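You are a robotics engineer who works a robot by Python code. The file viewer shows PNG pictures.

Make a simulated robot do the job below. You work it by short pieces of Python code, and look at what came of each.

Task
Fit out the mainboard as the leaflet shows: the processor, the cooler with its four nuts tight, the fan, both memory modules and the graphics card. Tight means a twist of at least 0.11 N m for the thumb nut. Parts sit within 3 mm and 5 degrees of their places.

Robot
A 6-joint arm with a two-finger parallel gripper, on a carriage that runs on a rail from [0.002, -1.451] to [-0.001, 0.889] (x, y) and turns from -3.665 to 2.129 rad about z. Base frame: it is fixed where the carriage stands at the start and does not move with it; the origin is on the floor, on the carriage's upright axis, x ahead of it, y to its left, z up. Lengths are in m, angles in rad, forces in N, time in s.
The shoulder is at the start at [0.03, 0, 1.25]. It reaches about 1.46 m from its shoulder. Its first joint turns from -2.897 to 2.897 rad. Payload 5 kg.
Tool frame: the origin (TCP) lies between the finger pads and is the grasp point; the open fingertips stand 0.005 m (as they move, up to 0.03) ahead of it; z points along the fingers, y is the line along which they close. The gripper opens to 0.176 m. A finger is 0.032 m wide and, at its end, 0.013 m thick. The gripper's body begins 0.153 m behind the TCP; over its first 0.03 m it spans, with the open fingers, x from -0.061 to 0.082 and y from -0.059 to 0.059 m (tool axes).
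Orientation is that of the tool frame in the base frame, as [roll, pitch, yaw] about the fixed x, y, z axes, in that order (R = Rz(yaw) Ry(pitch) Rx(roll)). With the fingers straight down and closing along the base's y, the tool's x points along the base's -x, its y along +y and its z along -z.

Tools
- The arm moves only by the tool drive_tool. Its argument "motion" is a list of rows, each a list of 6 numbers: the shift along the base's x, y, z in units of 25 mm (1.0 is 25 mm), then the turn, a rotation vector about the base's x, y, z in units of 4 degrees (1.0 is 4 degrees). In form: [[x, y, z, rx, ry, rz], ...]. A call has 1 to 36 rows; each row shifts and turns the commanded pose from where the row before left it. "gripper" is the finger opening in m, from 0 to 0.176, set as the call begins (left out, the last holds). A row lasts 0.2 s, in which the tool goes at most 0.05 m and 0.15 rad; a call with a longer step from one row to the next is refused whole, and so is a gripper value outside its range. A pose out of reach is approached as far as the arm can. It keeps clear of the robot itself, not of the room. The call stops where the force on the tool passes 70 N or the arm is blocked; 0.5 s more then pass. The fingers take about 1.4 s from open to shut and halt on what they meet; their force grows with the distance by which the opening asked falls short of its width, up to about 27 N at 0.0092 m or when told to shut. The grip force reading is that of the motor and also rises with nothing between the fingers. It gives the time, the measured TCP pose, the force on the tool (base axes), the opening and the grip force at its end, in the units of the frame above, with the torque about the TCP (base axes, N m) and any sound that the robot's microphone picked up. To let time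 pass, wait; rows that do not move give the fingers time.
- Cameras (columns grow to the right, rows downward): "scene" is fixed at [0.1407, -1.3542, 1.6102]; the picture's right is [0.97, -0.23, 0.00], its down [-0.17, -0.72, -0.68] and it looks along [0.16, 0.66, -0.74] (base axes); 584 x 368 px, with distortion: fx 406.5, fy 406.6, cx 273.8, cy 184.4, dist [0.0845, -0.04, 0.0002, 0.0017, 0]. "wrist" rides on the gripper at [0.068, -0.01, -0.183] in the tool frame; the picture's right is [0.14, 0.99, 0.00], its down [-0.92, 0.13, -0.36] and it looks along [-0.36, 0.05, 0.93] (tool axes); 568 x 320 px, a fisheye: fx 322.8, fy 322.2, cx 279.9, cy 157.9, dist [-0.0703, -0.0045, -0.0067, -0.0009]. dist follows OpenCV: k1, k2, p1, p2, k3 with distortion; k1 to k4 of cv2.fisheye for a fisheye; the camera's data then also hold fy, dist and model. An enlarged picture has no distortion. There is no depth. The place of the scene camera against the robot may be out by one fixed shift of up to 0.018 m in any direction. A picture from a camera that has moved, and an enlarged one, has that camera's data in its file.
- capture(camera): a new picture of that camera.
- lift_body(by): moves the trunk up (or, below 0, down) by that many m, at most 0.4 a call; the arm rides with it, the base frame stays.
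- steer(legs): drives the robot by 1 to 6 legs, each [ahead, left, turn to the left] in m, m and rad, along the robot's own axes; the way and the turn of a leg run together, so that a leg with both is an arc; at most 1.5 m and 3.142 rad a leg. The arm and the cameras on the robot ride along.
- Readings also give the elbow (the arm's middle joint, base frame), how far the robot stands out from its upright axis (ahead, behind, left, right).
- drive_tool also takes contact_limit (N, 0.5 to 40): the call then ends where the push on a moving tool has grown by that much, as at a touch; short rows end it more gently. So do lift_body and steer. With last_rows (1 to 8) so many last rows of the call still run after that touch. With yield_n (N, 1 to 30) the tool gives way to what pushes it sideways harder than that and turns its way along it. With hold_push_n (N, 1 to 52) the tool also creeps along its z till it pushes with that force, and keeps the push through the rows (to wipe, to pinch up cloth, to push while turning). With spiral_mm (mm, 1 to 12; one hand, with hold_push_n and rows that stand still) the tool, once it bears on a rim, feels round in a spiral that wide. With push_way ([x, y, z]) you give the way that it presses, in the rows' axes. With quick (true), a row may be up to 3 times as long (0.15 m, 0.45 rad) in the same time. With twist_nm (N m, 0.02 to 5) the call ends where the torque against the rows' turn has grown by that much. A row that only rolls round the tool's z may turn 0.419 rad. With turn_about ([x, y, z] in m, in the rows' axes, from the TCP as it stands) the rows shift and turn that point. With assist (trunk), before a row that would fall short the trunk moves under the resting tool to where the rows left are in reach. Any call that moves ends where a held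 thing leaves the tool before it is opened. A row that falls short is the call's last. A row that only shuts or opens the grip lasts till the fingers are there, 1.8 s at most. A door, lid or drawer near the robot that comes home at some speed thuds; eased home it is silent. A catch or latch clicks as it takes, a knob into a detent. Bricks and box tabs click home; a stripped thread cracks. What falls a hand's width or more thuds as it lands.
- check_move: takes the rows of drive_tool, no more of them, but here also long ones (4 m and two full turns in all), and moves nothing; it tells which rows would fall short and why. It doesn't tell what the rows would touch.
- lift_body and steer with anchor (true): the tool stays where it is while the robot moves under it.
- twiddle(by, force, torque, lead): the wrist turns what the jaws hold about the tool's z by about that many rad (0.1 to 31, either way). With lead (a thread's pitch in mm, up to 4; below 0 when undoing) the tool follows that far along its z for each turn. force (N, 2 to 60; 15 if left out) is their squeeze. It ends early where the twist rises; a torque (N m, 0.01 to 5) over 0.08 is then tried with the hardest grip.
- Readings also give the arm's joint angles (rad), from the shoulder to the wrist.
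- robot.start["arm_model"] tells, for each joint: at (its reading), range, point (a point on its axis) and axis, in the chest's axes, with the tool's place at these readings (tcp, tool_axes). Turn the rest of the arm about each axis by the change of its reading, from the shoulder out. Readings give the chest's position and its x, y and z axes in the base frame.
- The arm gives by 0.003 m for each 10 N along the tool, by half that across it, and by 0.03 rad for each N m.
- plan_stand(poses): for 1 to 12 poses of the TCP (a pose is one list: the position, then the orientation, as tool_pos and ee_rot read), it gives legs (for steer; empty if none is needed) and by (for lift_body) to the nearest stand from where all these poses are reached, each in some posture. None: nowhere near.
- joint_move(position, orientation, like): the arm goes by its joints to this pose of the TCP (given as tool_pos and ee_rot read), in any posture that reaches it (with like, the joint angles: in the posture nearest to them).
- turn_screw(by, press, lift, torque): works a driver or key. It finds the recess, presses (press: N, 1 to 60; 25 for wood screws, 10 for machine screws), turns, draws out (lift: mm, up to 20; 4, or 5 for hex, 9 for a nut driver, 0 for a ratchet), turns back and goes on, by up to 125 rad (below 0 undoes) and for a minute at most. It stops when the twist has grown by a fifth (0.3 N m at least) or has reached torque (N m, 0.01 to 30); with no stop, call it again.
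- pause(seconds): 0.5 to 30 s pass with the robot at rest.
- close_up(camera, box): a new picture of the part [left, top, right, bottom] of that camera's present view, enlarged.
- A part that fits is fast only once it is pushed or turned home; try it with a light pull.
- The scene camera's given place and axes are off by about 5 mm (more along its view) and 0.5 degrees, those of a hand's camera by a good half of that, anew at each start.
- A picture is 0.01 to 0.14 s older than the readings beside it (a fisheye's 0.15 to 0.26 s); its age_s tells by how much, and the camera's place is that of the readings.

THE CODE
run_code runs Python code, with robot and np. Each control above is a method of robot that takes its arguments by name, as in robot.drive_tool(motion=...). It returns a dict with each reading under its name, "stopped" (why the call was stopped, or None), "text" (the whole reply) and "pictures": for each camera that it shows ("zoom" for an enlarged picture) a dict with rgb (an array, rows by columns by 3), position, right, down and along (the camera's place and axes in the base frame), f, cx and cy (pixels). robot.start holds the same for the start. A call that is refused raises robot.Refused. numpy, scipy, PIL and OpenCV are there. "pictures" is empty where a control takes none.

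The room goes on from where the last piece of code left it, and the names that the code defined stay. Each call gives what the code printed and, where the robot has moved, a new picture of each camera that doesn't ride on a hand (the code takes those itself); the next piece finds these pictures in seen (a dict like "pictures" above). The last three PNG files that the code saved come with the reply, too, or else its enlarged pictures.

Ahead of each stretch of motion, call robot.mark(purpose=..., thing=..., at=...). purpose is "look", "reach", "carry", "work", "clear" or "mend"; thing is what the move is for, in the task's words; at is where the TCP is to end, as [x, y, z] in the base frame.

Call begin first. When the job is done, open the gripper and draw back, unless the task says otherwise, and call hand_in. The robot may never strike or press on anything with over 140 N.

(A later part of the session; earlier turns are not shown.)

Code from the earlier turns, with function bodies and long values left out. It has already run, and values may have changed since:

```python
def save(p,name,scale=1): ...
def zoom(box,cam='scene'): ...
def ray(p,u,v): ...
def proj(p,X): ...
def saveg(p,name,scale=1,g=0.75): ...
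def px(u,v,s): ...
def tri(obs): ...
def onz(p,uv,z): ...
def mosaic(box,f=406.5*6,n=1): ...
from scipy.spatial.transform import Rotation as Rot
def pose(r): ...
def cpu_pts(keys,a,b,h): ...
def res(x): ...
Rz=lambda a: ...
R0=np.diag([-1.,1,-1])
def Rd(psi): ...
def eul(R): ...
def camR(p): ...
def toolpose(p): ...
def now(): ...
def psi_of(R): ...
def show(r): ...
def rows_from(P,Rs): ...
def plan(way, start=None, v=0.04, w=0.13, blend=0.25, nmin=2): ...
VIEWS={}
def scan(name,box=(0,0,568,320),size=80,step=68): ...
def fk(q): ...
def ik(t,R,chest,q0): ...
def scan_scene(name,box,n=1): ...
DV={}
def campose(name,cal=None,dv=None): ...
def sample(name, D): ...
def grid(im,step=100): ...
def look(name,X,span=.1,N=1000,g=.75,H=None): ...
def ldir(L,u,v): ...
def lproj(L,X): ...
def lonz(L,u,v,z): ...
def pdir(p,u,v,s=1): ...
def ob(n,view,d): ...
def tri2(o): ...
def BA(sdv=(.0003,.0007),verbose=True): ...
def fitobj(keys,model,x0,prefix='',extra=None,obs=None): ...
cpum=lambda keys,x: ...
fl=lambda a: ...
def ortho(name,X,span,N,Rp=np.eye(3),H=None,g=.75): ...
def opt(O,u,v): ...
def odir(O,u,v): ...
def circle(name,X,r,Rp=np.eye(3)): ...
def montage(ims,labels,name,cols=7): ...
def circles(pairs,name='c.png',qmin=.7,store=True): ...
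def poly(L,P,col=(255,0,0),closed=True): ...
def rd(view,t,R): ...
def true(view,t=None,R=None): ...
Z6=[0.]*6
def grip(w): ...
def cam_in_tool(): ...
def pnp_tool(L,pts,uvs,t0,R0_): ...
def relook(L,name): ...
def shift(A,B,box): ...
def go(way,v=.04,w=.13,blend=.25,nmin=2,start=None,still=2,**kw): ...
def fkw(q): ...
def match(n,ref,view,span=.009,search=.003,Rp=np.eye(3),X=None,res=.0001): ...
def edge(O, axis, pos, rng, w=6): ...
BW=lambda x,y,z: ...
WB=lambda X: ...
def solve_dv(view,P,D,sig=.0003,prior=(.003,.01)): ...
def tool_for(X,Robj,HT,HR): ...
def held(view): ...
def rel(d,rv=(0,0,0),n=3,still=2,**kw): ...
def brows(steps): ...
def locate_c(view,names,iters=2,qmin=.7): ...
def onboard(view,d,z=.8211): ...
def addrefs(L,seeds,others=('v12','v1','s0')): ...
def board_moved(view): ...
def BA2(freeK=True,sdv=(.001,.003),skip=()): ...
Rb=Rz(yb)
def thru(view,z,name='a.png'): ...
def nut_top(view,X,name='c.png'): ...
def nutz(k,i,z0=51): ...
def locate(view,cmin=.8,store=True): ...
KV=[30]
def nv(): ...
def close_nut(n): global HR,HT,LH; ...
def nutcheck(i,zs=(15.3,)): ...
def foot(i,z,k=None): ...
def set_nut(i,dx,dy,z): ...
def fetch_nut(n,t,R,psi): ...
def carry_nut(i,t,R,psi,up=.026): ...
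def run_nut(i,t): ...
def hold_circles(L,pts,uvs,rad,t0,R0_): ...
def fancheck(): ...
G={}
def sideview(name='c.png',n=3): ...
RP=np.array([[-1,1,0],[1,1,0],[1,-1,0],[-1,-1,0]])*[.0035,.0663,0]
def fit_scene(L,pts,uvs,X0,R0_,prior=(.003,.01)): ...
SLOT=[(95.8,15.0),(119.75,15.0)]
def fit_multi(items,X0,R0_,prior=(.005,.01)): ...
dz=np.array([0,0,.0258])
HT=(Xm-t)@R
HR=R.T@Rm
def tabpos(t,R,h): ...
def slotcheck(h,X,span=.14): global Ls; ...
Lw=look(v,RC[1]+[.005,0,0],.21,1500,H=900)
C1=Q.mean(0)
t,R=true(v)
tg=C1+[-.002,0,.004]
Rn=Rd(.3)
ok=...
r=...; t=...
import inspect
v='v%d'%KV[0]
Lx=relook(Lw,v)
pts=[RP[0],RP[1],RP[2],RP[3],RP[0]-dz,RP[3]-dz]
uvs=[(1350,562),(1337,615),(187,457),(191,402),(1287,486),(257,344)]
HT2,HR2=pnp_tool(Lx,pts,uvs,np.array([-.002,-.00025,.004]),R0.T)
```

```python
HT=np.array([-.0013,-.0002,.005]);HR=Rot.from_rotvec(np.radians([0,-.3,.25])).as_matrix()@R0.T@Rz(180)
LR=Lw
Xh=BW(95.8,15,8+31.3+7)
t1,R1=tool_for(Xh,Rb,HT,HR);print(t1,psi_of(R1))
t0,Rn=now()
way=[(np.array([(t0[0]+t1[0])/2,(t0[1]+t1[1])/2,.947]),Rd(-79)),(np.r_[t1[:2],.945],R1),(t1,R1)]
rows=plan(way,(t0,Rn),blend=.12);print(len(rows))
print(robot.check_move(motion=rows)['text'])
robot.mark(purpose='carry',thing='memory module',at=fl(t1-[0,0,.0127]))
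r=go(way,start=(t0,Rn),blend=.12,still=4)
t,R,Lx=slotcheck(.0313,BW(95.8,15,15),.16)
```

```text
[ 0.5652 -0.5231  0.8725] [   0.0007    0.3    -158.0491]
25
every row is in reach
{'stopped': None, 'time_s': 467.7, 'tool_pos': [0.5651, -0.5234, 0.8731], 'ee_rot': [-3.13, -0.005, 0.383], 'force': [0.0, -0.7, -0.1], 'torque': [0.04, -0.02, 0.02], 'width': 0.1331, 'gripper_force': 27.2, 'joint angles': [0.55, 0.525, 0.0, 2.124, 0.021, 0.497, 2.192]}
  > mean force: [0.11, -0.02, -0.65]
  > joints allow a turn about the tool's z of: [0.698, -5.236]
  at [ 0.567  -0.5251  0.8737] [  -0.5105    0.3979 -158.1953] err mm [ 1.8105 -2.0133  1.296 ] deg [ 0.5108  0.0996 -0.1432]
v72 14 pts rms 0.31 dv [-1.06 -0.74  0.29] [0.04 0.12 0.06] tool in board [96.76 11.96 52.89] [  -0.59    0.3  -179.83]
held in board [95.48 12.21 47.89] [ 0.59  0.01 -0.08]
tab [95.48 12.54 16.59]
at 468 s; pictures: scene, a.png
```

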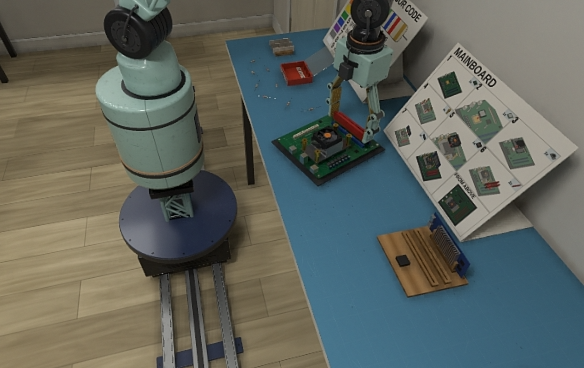

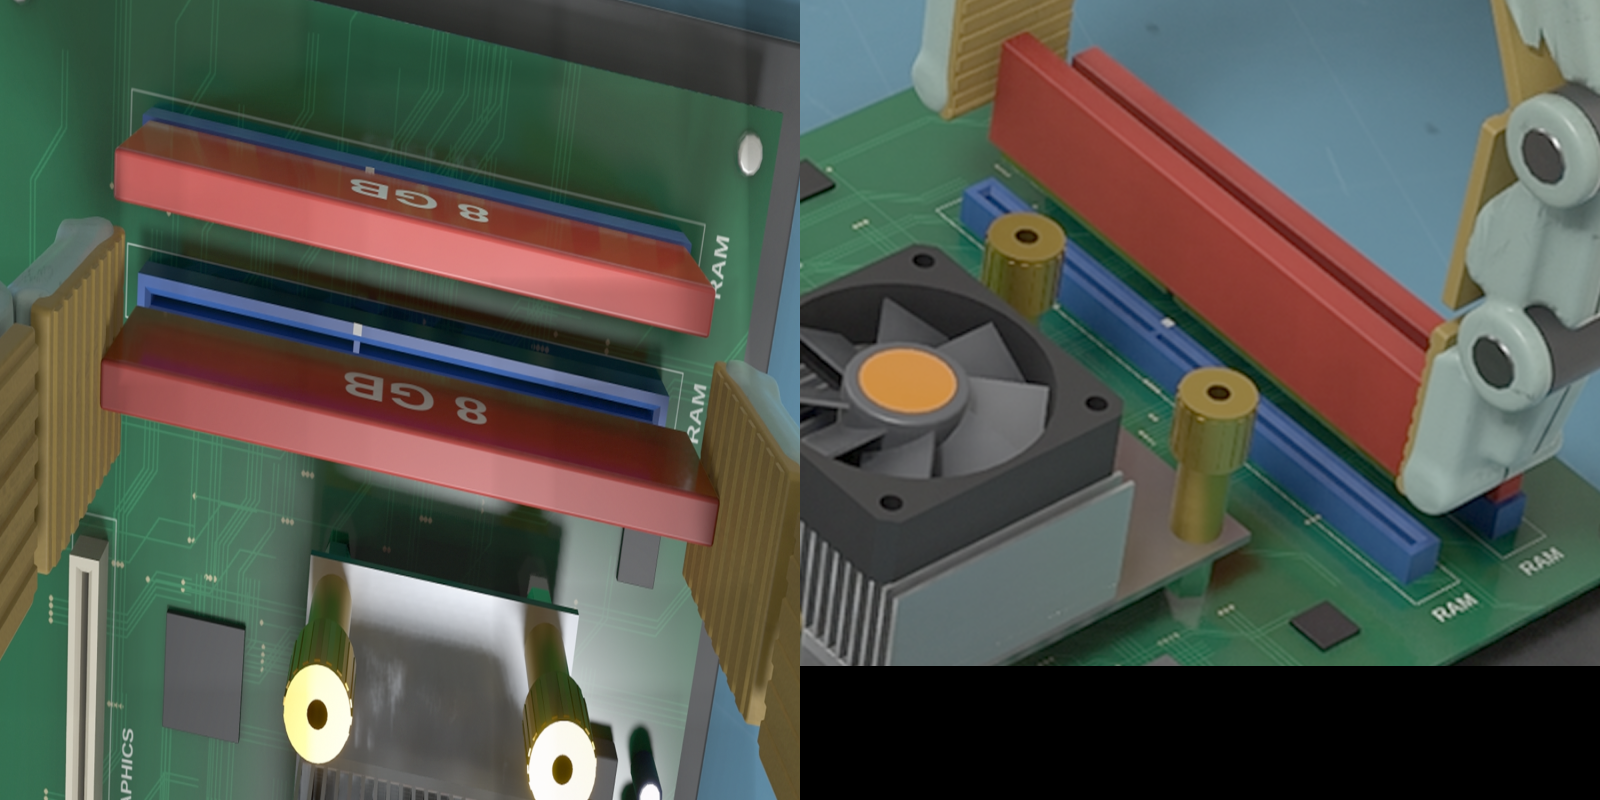

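```python
scan_scene('s72',[300,95,396,160],n=3)
Ls=look('s72',BW(95.8,15,25),.125,1400,g=.55,H=1200)
t,R=true('v72');Xm=t+R@HT;Rm=R@HR
for P in (RP,RP-dz): print(lproj(Ls,P@Rm.T+Xm).round(0))
print('slot',lproj(Ls,[BW(95.8,26.9,8)]), 'notch',lproj(Ls,Xm+Rm@[0,11.9,-31.3]*1e-3 if False else Xm+Rm@np.array([0,11.9,-31.3])*1e-3))
print('mod1',lproj(Ls,RP@Rb.T+BW(119.75,15,33.6)).round(0))
save(Ls,'a.png')
poly(Ls,RP@Rm.T+Xm,(255,255,0));poly(Ls,(RP-dz)@Rm.T+Xm,(255,255,0));poly(Ls,np.array([[-.00075,.063,-.0313],[-.00075,-.063,-.0313]])@Rm.T+Xm,(0,255,255))
poly(Ls,[BW(95.8,15+63.5,8),BW(95.8,15-63.5,8)],(255,255,255));poly(Ls,RP@Rb.T+BW(119.75,15,33.6),(0,255,0))
save(Ls,'b.png')
```

```text
[[ 237.   38.]
 [ 295.   13.]
 [1296.  820.]
 [1238.  849.]]
[[ 204.  260.]
 [ 262.  235.]
 [1247. 1044.]
 [1190. 1073.]]
slot [[587.9098 673.9912]] notch [615.7012 615.787 ]
mod1 [[ 397.   66.]
 [ 454.   42.]
 [1447.  821.]
 [1391.  850.]]
at 468 s; pictures: a.png, b.png
```

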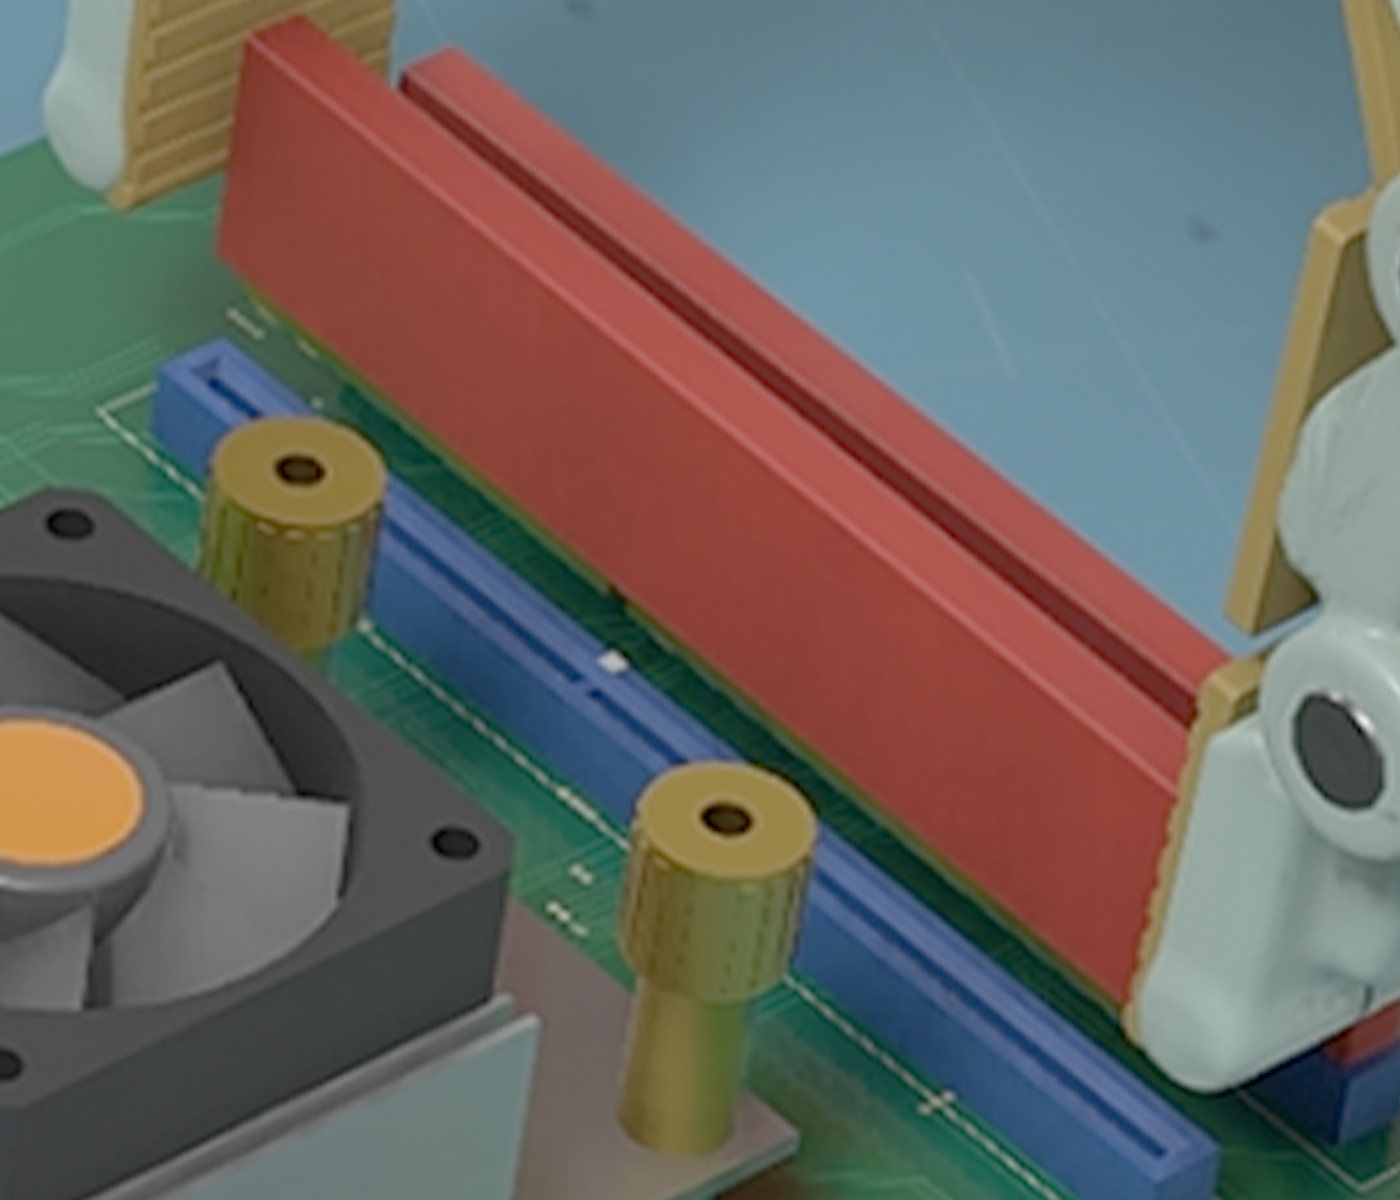

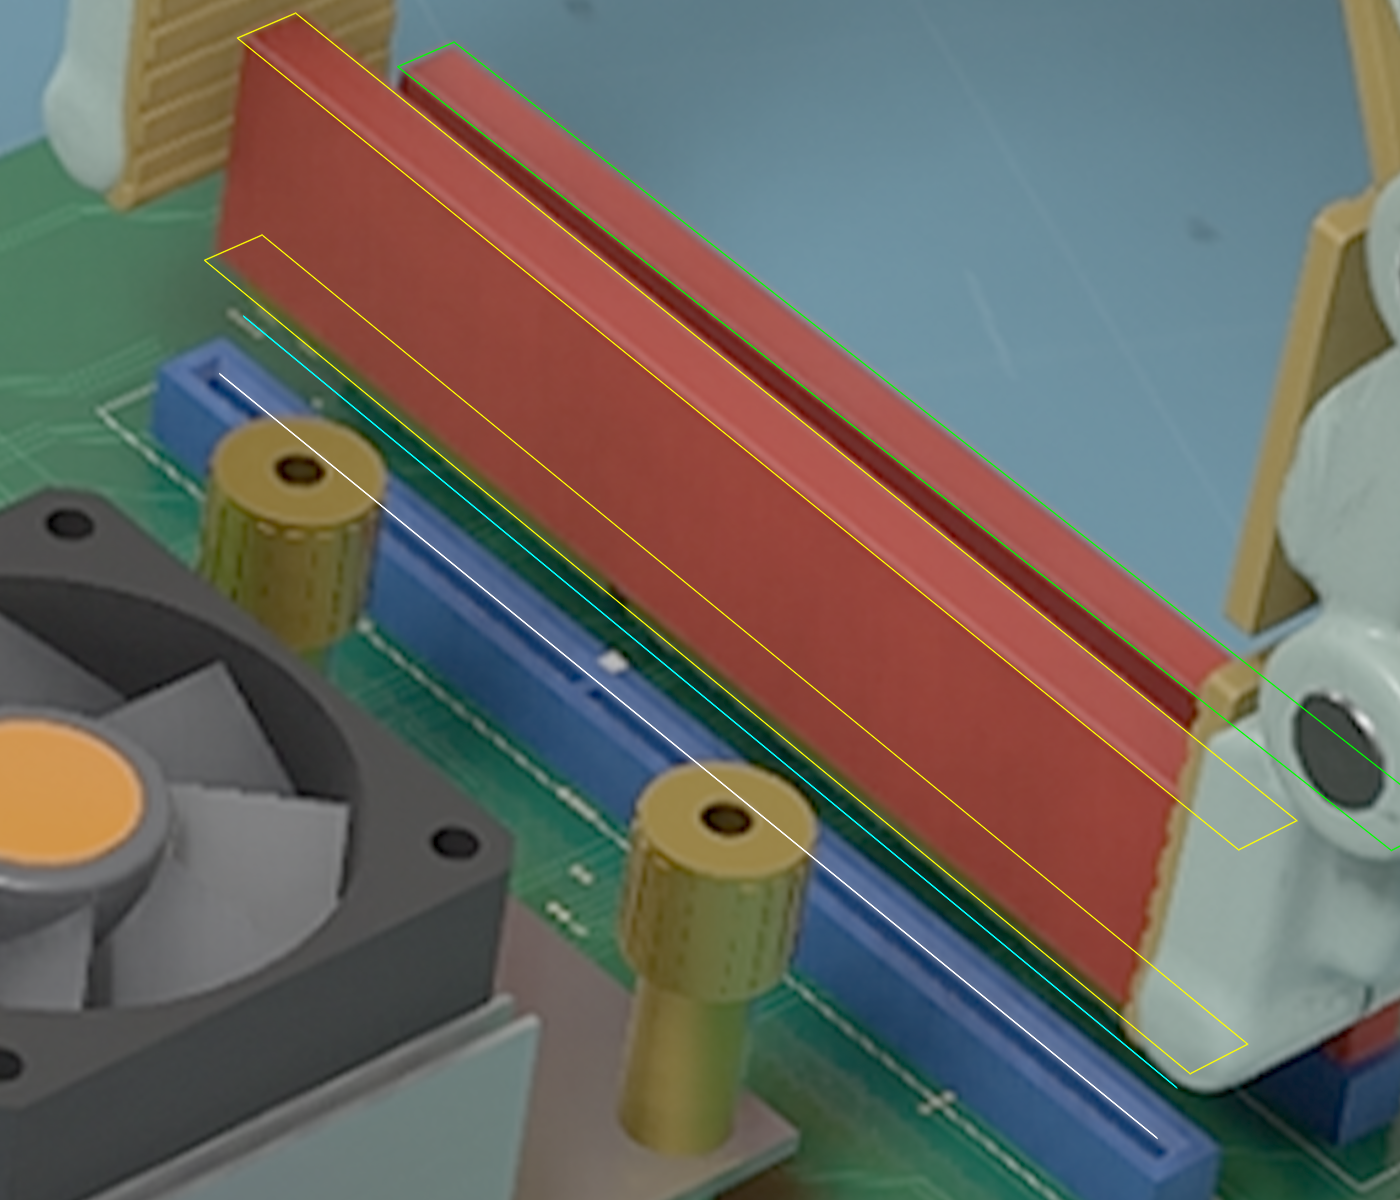

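```python
ims=[];LL=[]
for X in (Xm+Rm@[0,.0663,-.012],Xm+Rm@[0,-.0663,-.012]):
    L=look('v72',X,.035,800);LL.append(L)
    print(lproj(L,RP@Rm.T+Xm).round(0),lproj(L,(RP-dz)@Rm.T+Xm).round(0))
    ims.append(L['rgb'].copy())
for L in LL:
    poly(L,RP@Rm.T+Xm,(255,255,0));poly(L,(RP-dz)@Rm.T+Xm,(255,255,0));poly(L,[BW(95.8,15+63.5,8),BW(95.8,15-63.5,8)],(255,255,255));ims.append(L['rgb'])
from PIL import Image
Image.fromarray(np.vstack([np.hstack(ims[:2]),np.hstack(ims[2:])])).save('a.png')
```

```text
[[ 315.  565.]
 [ 319.  406.]
 [4004.  856.]
 [3952. 1041.]] [[ 483.  383.]
 [ 488.  239.]
 [3757.  604.]
 [3714.  770.]]
[[-3263.   107.]
 [-3259.   -94.]
 [  499.   430.]
 [  457.   583.]] [[-3010.  -112.]
 [-3004.  -291.]
 [  337.   219.]
 [  301.   359.]]
at 468 s; pictures: a.png
```

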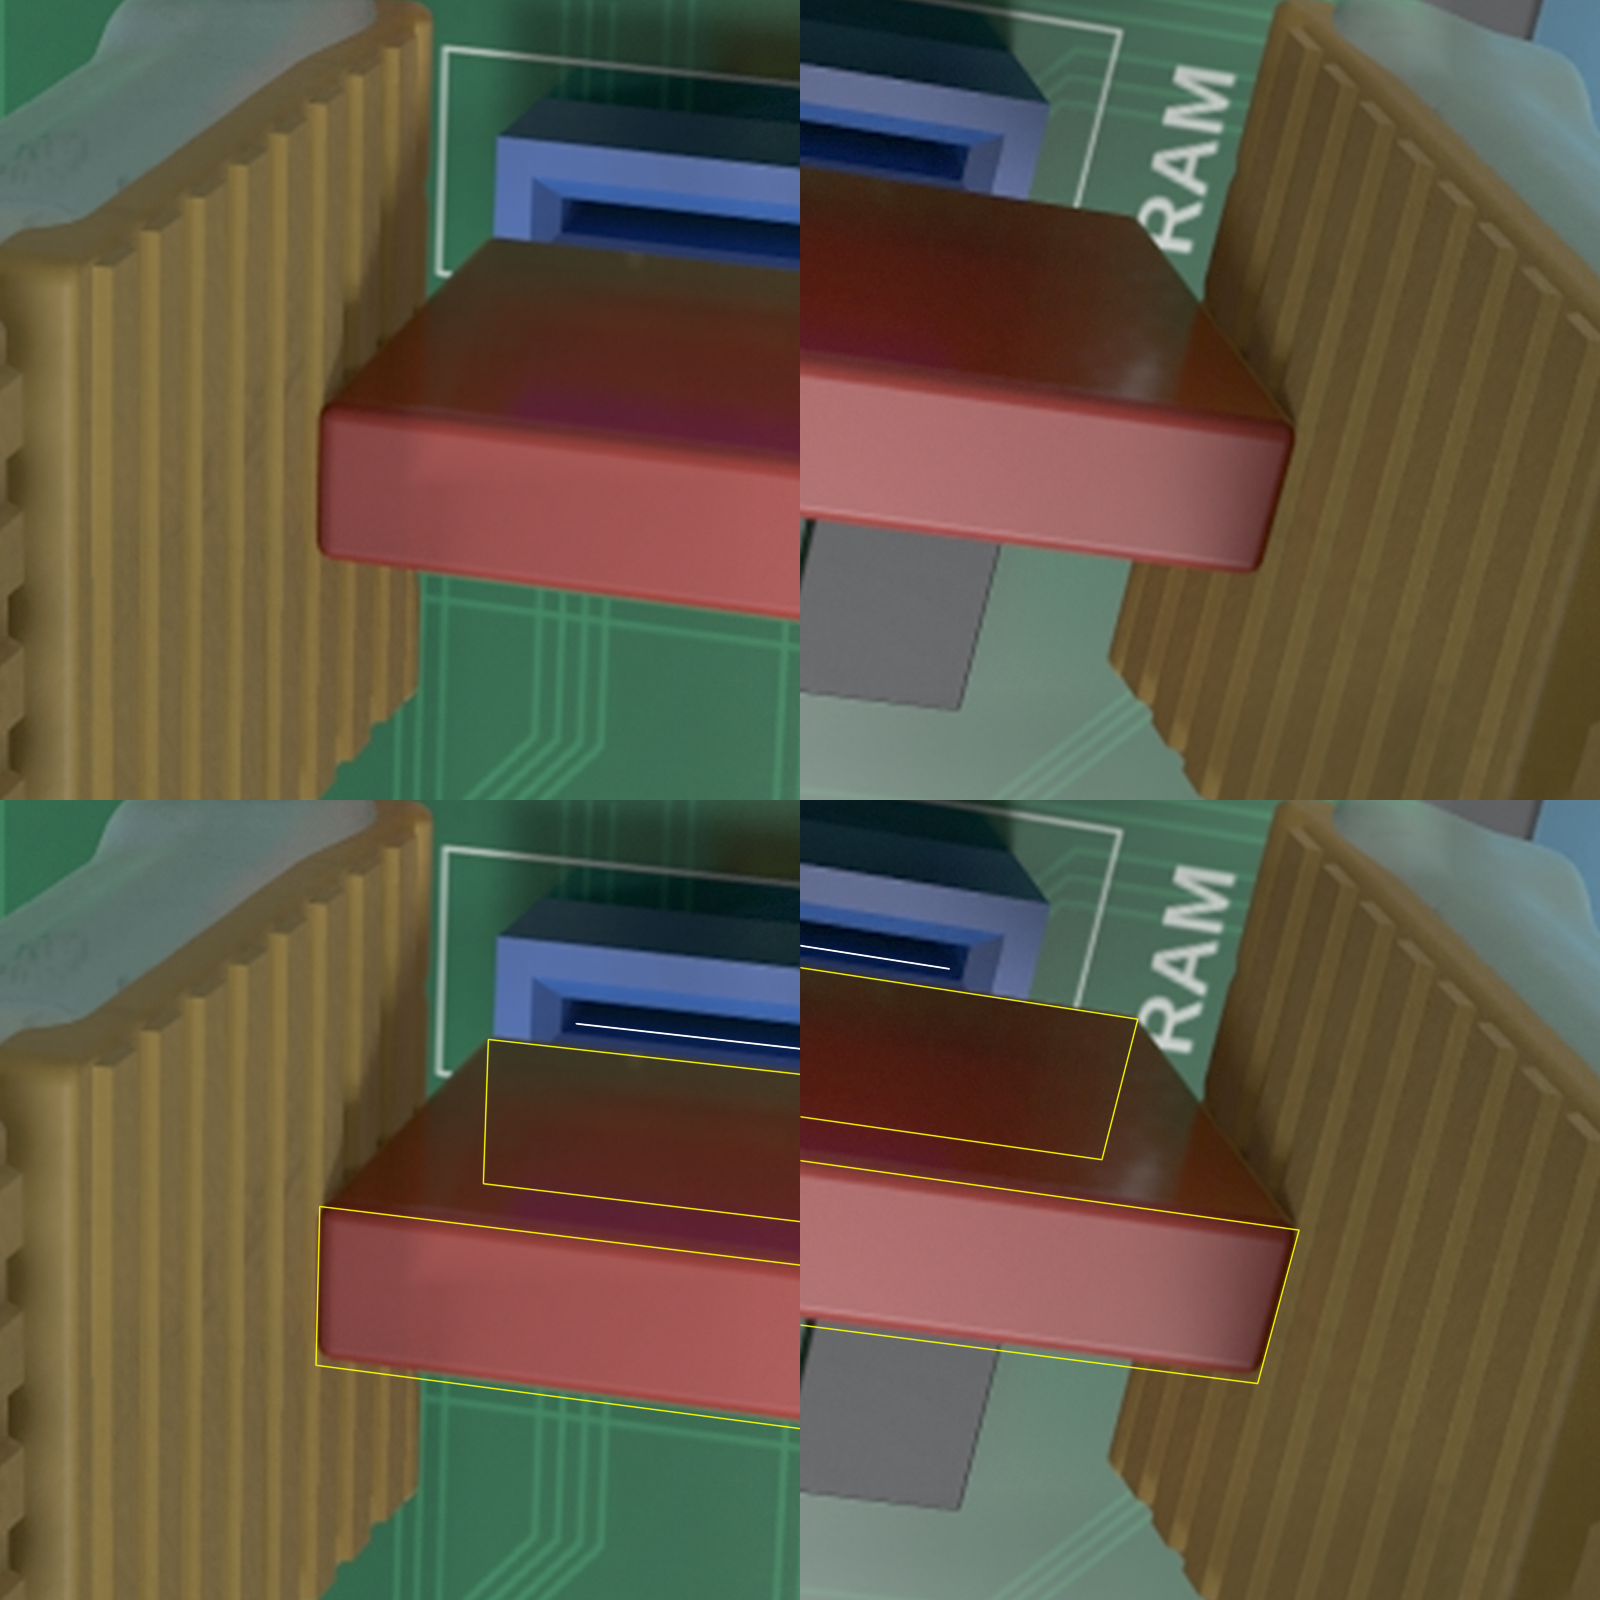

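```python
HT=HT+[.0004,0,0]
r=robot.drive_tool(motion=brows([(-.05,1.1,-3,-.25,0,0),(0,.8,-2.5,-.2,0,0),(0,.4,-1,0,0,0)])+[Z6]*3);show(r)
t,R,Lx=slotcheck(.0313,BW(95.8,15,15),.16)
```

```text
{'stopped': None, 'time_s': 469.0, 'tool_pos': [0.5641, -0.5227, 0.867], 'ee_rot': [3.14, -0.007, 0.383], 'force': [-0.5, -0.6, -0.6], 'torque': [-0.04, 0.0, 0.01], 'width': 0.1331, 'gripper_force': 26.4, 'joint angles': [0.546, 0.531, 0.0, 2.14, 0.01, 0.466, 2.206]}
  > mean force: [-0.23, 0.56, -0.2]
  > joints allow a turn about the tool's z of: [0.698, -5.236]
v73 10 pts rms 0.21 dv [-0.92 -1.52  0.39] [ 0.02  0.12 -0.04] tool in board [95.93 13.53 45.58] [   0.06    0.4  -179.83]
held in board [95.07 13.73 40.57] [-0.06 -0.1  -0.08]
tab [95.12 13.7   9.27]
at 469 s; pictures: scene, a.png
```

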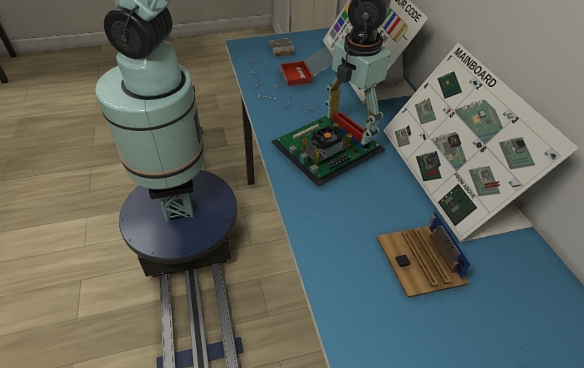

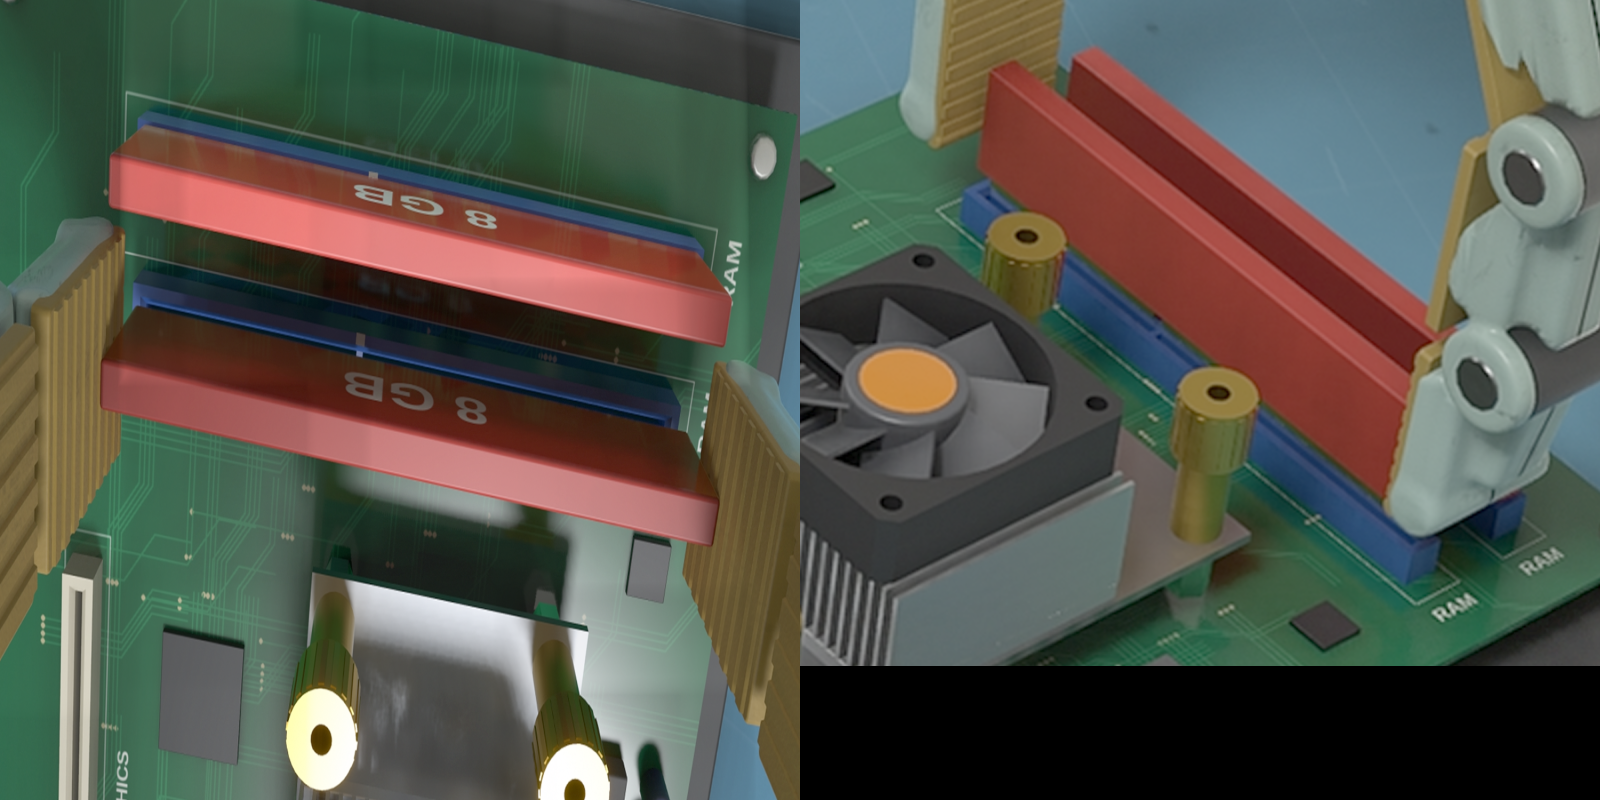

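```python
r=robot.drive_tool(motion=brows([(.55,1.1,-.1)])+[Z6]*3);show(r)
t,R,Lx=slotcheck(.0313,BW(95.8,15,15),.16)
e=np.array([95.8,15,2.3])-tabpos(t,R,.0313);print('err',e)
if abs(e[0])<.6 and abs(e[1])<.7:
    robot.mark(purpose='work',thing='memory module',at=fl(t+Rb@e*1e-3))
    r=robot.drive_tool(motion=brows([(e[0]*.7,e[1]*.7,-1)]+[(0,0,-1)]*9)+[Z6]*3,contact_limit=8);show(r)
    t,R,Lx=slotcheck(.0313,BW(95.8,15,15),.16)
```

```text
{'stopped': None, 'time_s': 469.9, 'tool_pos': [0.5657, -0.5206, 0.8663], 'ee_rot': [3.14, -0.007, 0.383], 'force': [0.5, -0.4, 0.5], 'torque': [-0.02, 0.02, 0.04], 'width': 0.1331, 'gripper_force': 26.9, 'joint angles': [0.545, 0.531, 0.0, 2.14, 0.01, 0.464, 2.208]}
  > mean force: [-0.14, 0.25, 0.02]
  > joints allow a turn about the tool's z of: [0.698, -5.236]
v74 10 pts rms 0.18 dv [-0.74 -0.46  0.54] [ 0.04  0.08 -0.02] tool in board [96.82 14.73 45.5 ] [   0.05    0.38 -179.83]
held in board [95.96 14.92 40.49] [-0.04 -0.08 -0.08]
tab [96.   14.9   9.19]
err [-0.2014  0.1017 -6.8946]
{'stopped': "stopped in row 11: the force on the tool changed by as much as was asked; the commanded pose now lies on the row's line, as far along as the tool got", 'time_s': 472.7, 'tool_pos': [0.5661, -0.5219, 0.8594], 'ee_rot': [3.14, -0.007, 0.383], 'force': [1.0, -0.1, 0.1], 'torque': [-0.02, 0.05, 0.08], 'width': 0.1331, 'gripper_force': 26.2, 'joint angles': [0.545, 0.541, 0.0, 2.143, 0.01, 0.45, 2.208]}
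  > joints allow a turn about the tool's z of: [0.698, -5.236]
  > heard: snap
  > stopped in row 11: the force on the tool changed by as much as was asked; the commanded pose now lies on the row's line, as far along as the tool got
v75 9 pts rms 0.14 dv [-0.78 -1.76  0.14] [-0.05  0.22  0.02] tool in board [96.65 14.8  38.3 ] [   0.08    0.31 -179.78]
held in board [95.78 14.99 33.29] [-0.08 -0.01 -0.03]
tab [95.78 14.94  1.99]
at 473 s; pictures: scene, a.png
```

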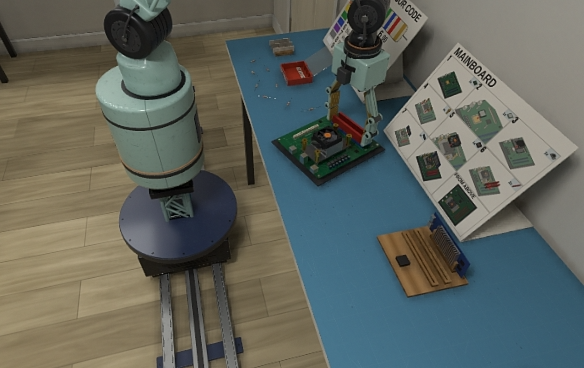

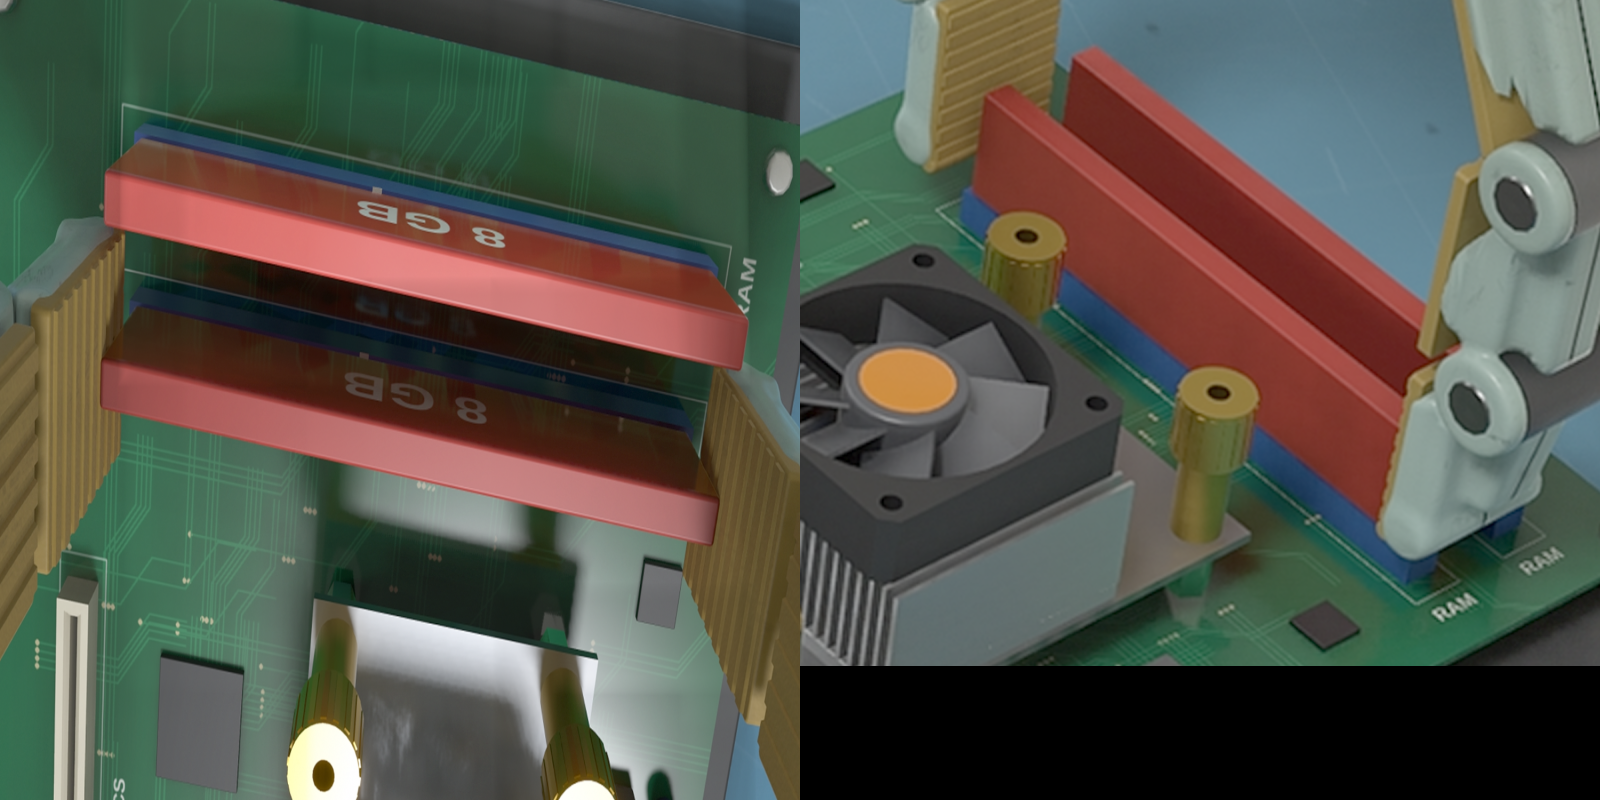

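```python
r=robot.drive_tool(motion=brows([(0,0,.6),(0,0,.6)])+[Z6]*4);show(r)
t,R,Lx=slotcheck(.0313,BW(95.8,15,15),.16)
print({k:np.round(v_,4) for k,v_ in G.items()})
```

```text
{'stopped': None, 'time_s': 474.0, 'tool_pos': [0.5661, -0.5219, 0.8594], 'ee_rot': [3.14, -0.007, 0.383], 'force': [0.3, -0.4, -3.5], 'torque': [-0.01, -0.01, 0.04], 'width': 0.1331, 'gripper_force': 26.5, 'joint angles': [0.545, 0.541, 0.0, 2.143, 0.01, 0.45, 2.208]}
  > mean force: [0.04, -0.19, -2.9]
  > joints allow a turn about the tool's z of: [0.698, -5.236]
v76 9 pts rms 0.14 dv [-0.84 -1.77  0.13] [-0.04  0.19  0.01] tool in board [96.65 14.78 38.3 ] [   0.07    0.32 -179.79]
held in board [95.77 14.97 33.3 ] [-0.07 -0.02 -0.04]
tab [95.79 14.93  2.  ]
{'r0nw': array([ 0.5733, -0.8845,  0.8411]), 'r0ne': array([ 0.5795, -0.8845,  0.8408]), 'r0sw': array([ 0.5747, -1.016 ,  0.8407]), 'r0se': array([ 0.5814, -1.0164,  0.8391]), 'r0nwb': array([ 0.5733, -0.8847,  0.8154]), 'r0swb': array([ 0.5738, -1.017 ,  0.8158]), 'r1nw': array([ 0.6029, -0.8845,  0.8413]), 'r1ne': array([ 0.6096, -0.8845,  0.8408]), 'r1sw': array([ 0.6039, -1.0163,  0.8412]), 'r1se': array([ 0.6099, -1.0167,  0.8408]), 'r1swb': array([ 0.6042, -1.0168,  0.8153]), 'gnt': array([ 0.6339, -0.881 ,  0.8732]), 'gst': array([ 0.6349, -1.0202,  0.8733]), 'gse': array([ 0.6362, -1.0203,  0.8734]), 'gsb': array([ 0.6362, -1.0204,  0.8152]), 'hsn': array([ 0.634 , -0.9148,  0.8675]), 'hss': array([ 0.6346, -0.99  ,  0.8671]), 'hsf': array([ 0.6245, -0.9906,  0.8674]), 'post': array([ 0.6295, -0.9968,  0.8395])}
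at 474 s; pictures: scene, a.png
```

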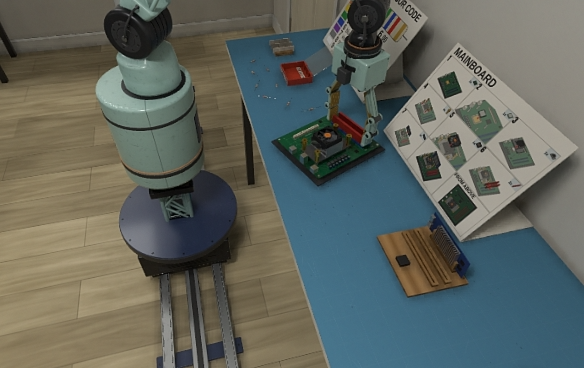

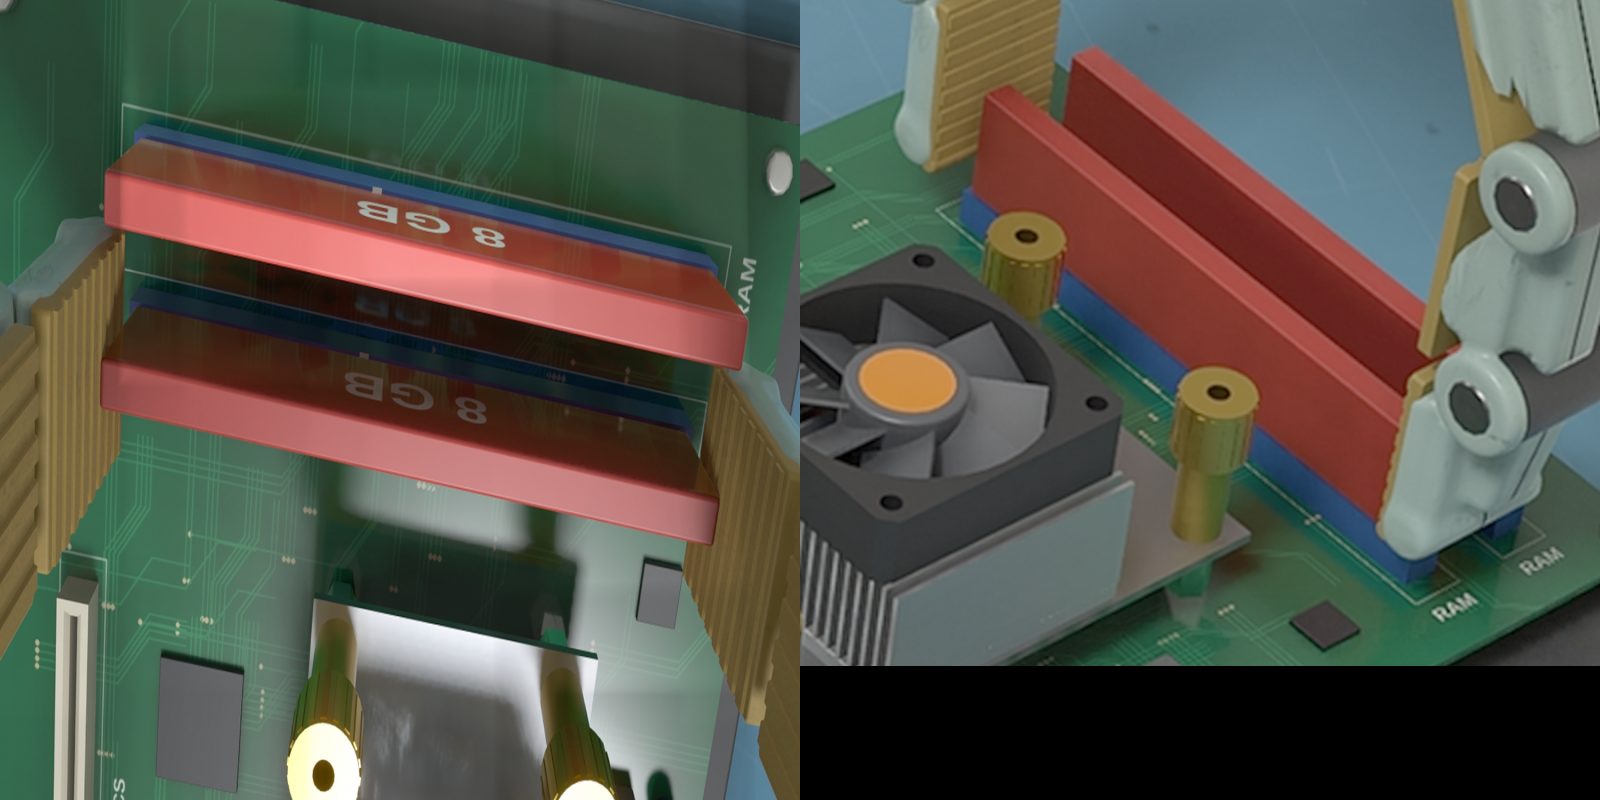

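```python
scan_scene('s77',[400,200,496,305],n=2);KV[0]=77
Ls=look('s77',[.632,-.95,.84],.17,1200,g=.6,H=1200);save(Ls,'a.png')
print([ (k,np.round(VIEWS[k]['tool'][0],3),psi_of(VIEWS[k]['tool'][1]).round(0)) for k in VIEWS if VIEWS[k]['cam']=='wrist' and VIEWS[k]['tool'][0][1]<-.8])
```

```text
[('v1', array([ 0.34 , -0.881,  1.023]), array([ -1.,   1., -45.])), ('v2', array([ 0.395, -0.979,  0.91 ]), array([  4., -31., -73.])), ('v3', array([ 0.412, -1.015,  0.843]), array([  5., -32., -74.])), ('v4', array([ 0.414, -1.019,  0.837]), array([  5., -32., -74.])), ('v5', array([ 0.414, -1.02 ,  0.835]), array([  5., -32., -74.])), ('v6', array([ 0.414, -1.02 ,  0.835]), array([  5., -32., -74.])), ('v7', array([ 0.414, -1.02 ,  0.836]), array([  5., -32., -74.])), ('v8', array([ 0.414, -1.02 ,  0.835]), array([  5., -32., -74.])), ('v9', array([ 0.414, -1.02 ,  0.835]), array([  5., -32., -74.])), ('v10', array([ 0.408, -1.011,  0.898]), array([  5., -32., -74.])), ('v11', array([ 0.381, -0.943,  0.965]), array([ -0.,   0., -72.])), ('v16', array([ 0.381, -0.843,  0.896]), array([ -0.,   0., 104.])), ('v40', array([ 0.563, -0.834,  0.875]), array([  0.,   0., -79.])), ('v41', array([ 0.566, -0.833,  0.858]), array([ -0.,   0., -78.])), ('v42', array([ 0.565, -0.833,  0.858]), array([ -0.,   0., -78.])), ('v47', array([ 0.474, -0.808,  0.877]), array([ -0.,   0., -64.])), ('v48', array([ 0.473, -0.809,  0.856]), array([  0.,  -0., -65.])), ('v49', array([ 0.472, -0.809,  0.855]), array([  0.,   0., -65.])), ('v54', array([ 0.441, -1.064,  0.864]), array([  0.,  -0., -65.])), ('v55', array([ 0.444, -1.062,  0.833]), array([ -0.,  -0., -65.])), ('v61', array([ 0.579, -0.948,  0.882]), array([  0.,  -0., -90.])), ('v62', array([ 0.578, -0.95 ,  0.857]), array([  0.,  -0., -90.])),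 ('v63', array([ 0.577, -0.949,  0.925]), array([  0.,  -0., -90.])), ('v70', array([ 0.602, -0.949,  0.892]), array([0., 0., 1.]))]
at 474 s; pictures: a.png
```

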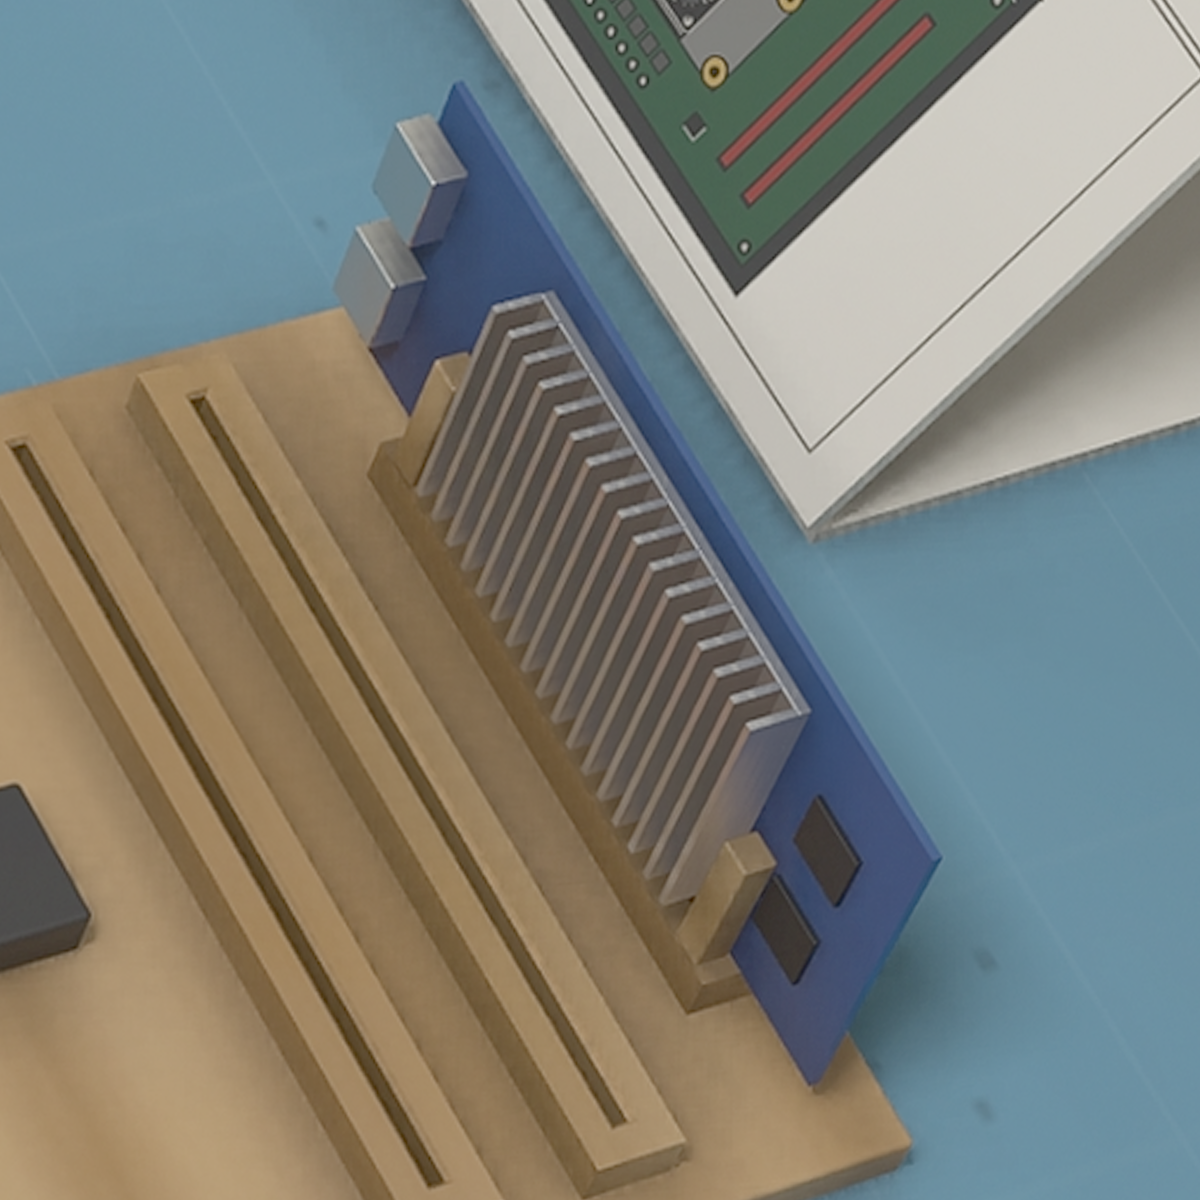

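```python
t0,Rn=now()
up=np.r_[t0[:2],.925]
robot.mark(purpose='clear',thing='memory module',at=fl(up))
rows=brows([(0,0,-.8)])+[Z6]*3+plan([(up,Rn)],(t0,Rn))
r=robot.drive_tool(motion=rows,gripper=.147);show(r)
t0,Rn=pose(r)
th=np.array([.6295,-.9520,.908]);Rg=Rd(-89.7)
robot.mark(purpose='reach',thing='graphics card',at=fl([.6295,-.9520,.877]))
r=go([(np.array([.585,-.66,.955]),Rd(-135)),(th+[-.004,.03,.04],Rg),(th,Rg)],start=(t0,Rn),gripper=.04,still=4)
k=nv();v='v%d'%k;scan(v);scan_scene('s%d'%k,[395,170,491,305],n=2)
DV[v]=np.array([0,-.001,.0003,0,0,0])
Lg=look(v,[.631,-.945,.865],.2,1300,H=1200);save(Lg,'a.png')
Ls=look('s%d'%k,[.632,-.95,.86],.19,1000,g=.6,H=1000);save(Ls,'b.png')
```

```text
{'stopped': None, 'time_s': 476.5, 'tool_pos': [0.5639, -0.5217, 0.9245], 'ee_rot': [3.138, -0.007, 0.385], 'force': [-0.5, -0.7, -0.1], 'torque': [-0.01, 0.03, 0.01], 'width': 0.1467, 'gripper_force': 0.2, 'joint angles': [0.545, 0.452, 0.0, 2.107, 0.009, 0.576, 2.21]}
  > joints allow a turn about the tool's z of: [0.698, -5.236]
{'stopped': None, 'time_s': 480.3, 'tool_pos': [0.6307, -0.9495, 0.9088], 'ee_rot': [-3.139, 0.0, 1.575], 'force': [-0.9, -0.7, 0.6], 'torque': [-0.03, 0.0, -0.01], 'width': 0.0395, 'gripper_force': 0.2, 'joint angles': [0.897, 0.881, 0.0, 1.215, -0.002, 1.045, 0.672]}
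  > mean force: [0.01, -0.26, -0.27]
  > joints allow a turn about the tool's z of: [2.269, -3.665]
  at [ 0.6312 -0.9507  0.9086] [ -0.0939   0.0367 -89.7845] err mm [1.6542 1.2551 0.6402] deg [ 0.0363  0.094  -0.0845]
at 480 s; pictures: scene, a.png, b.png
```

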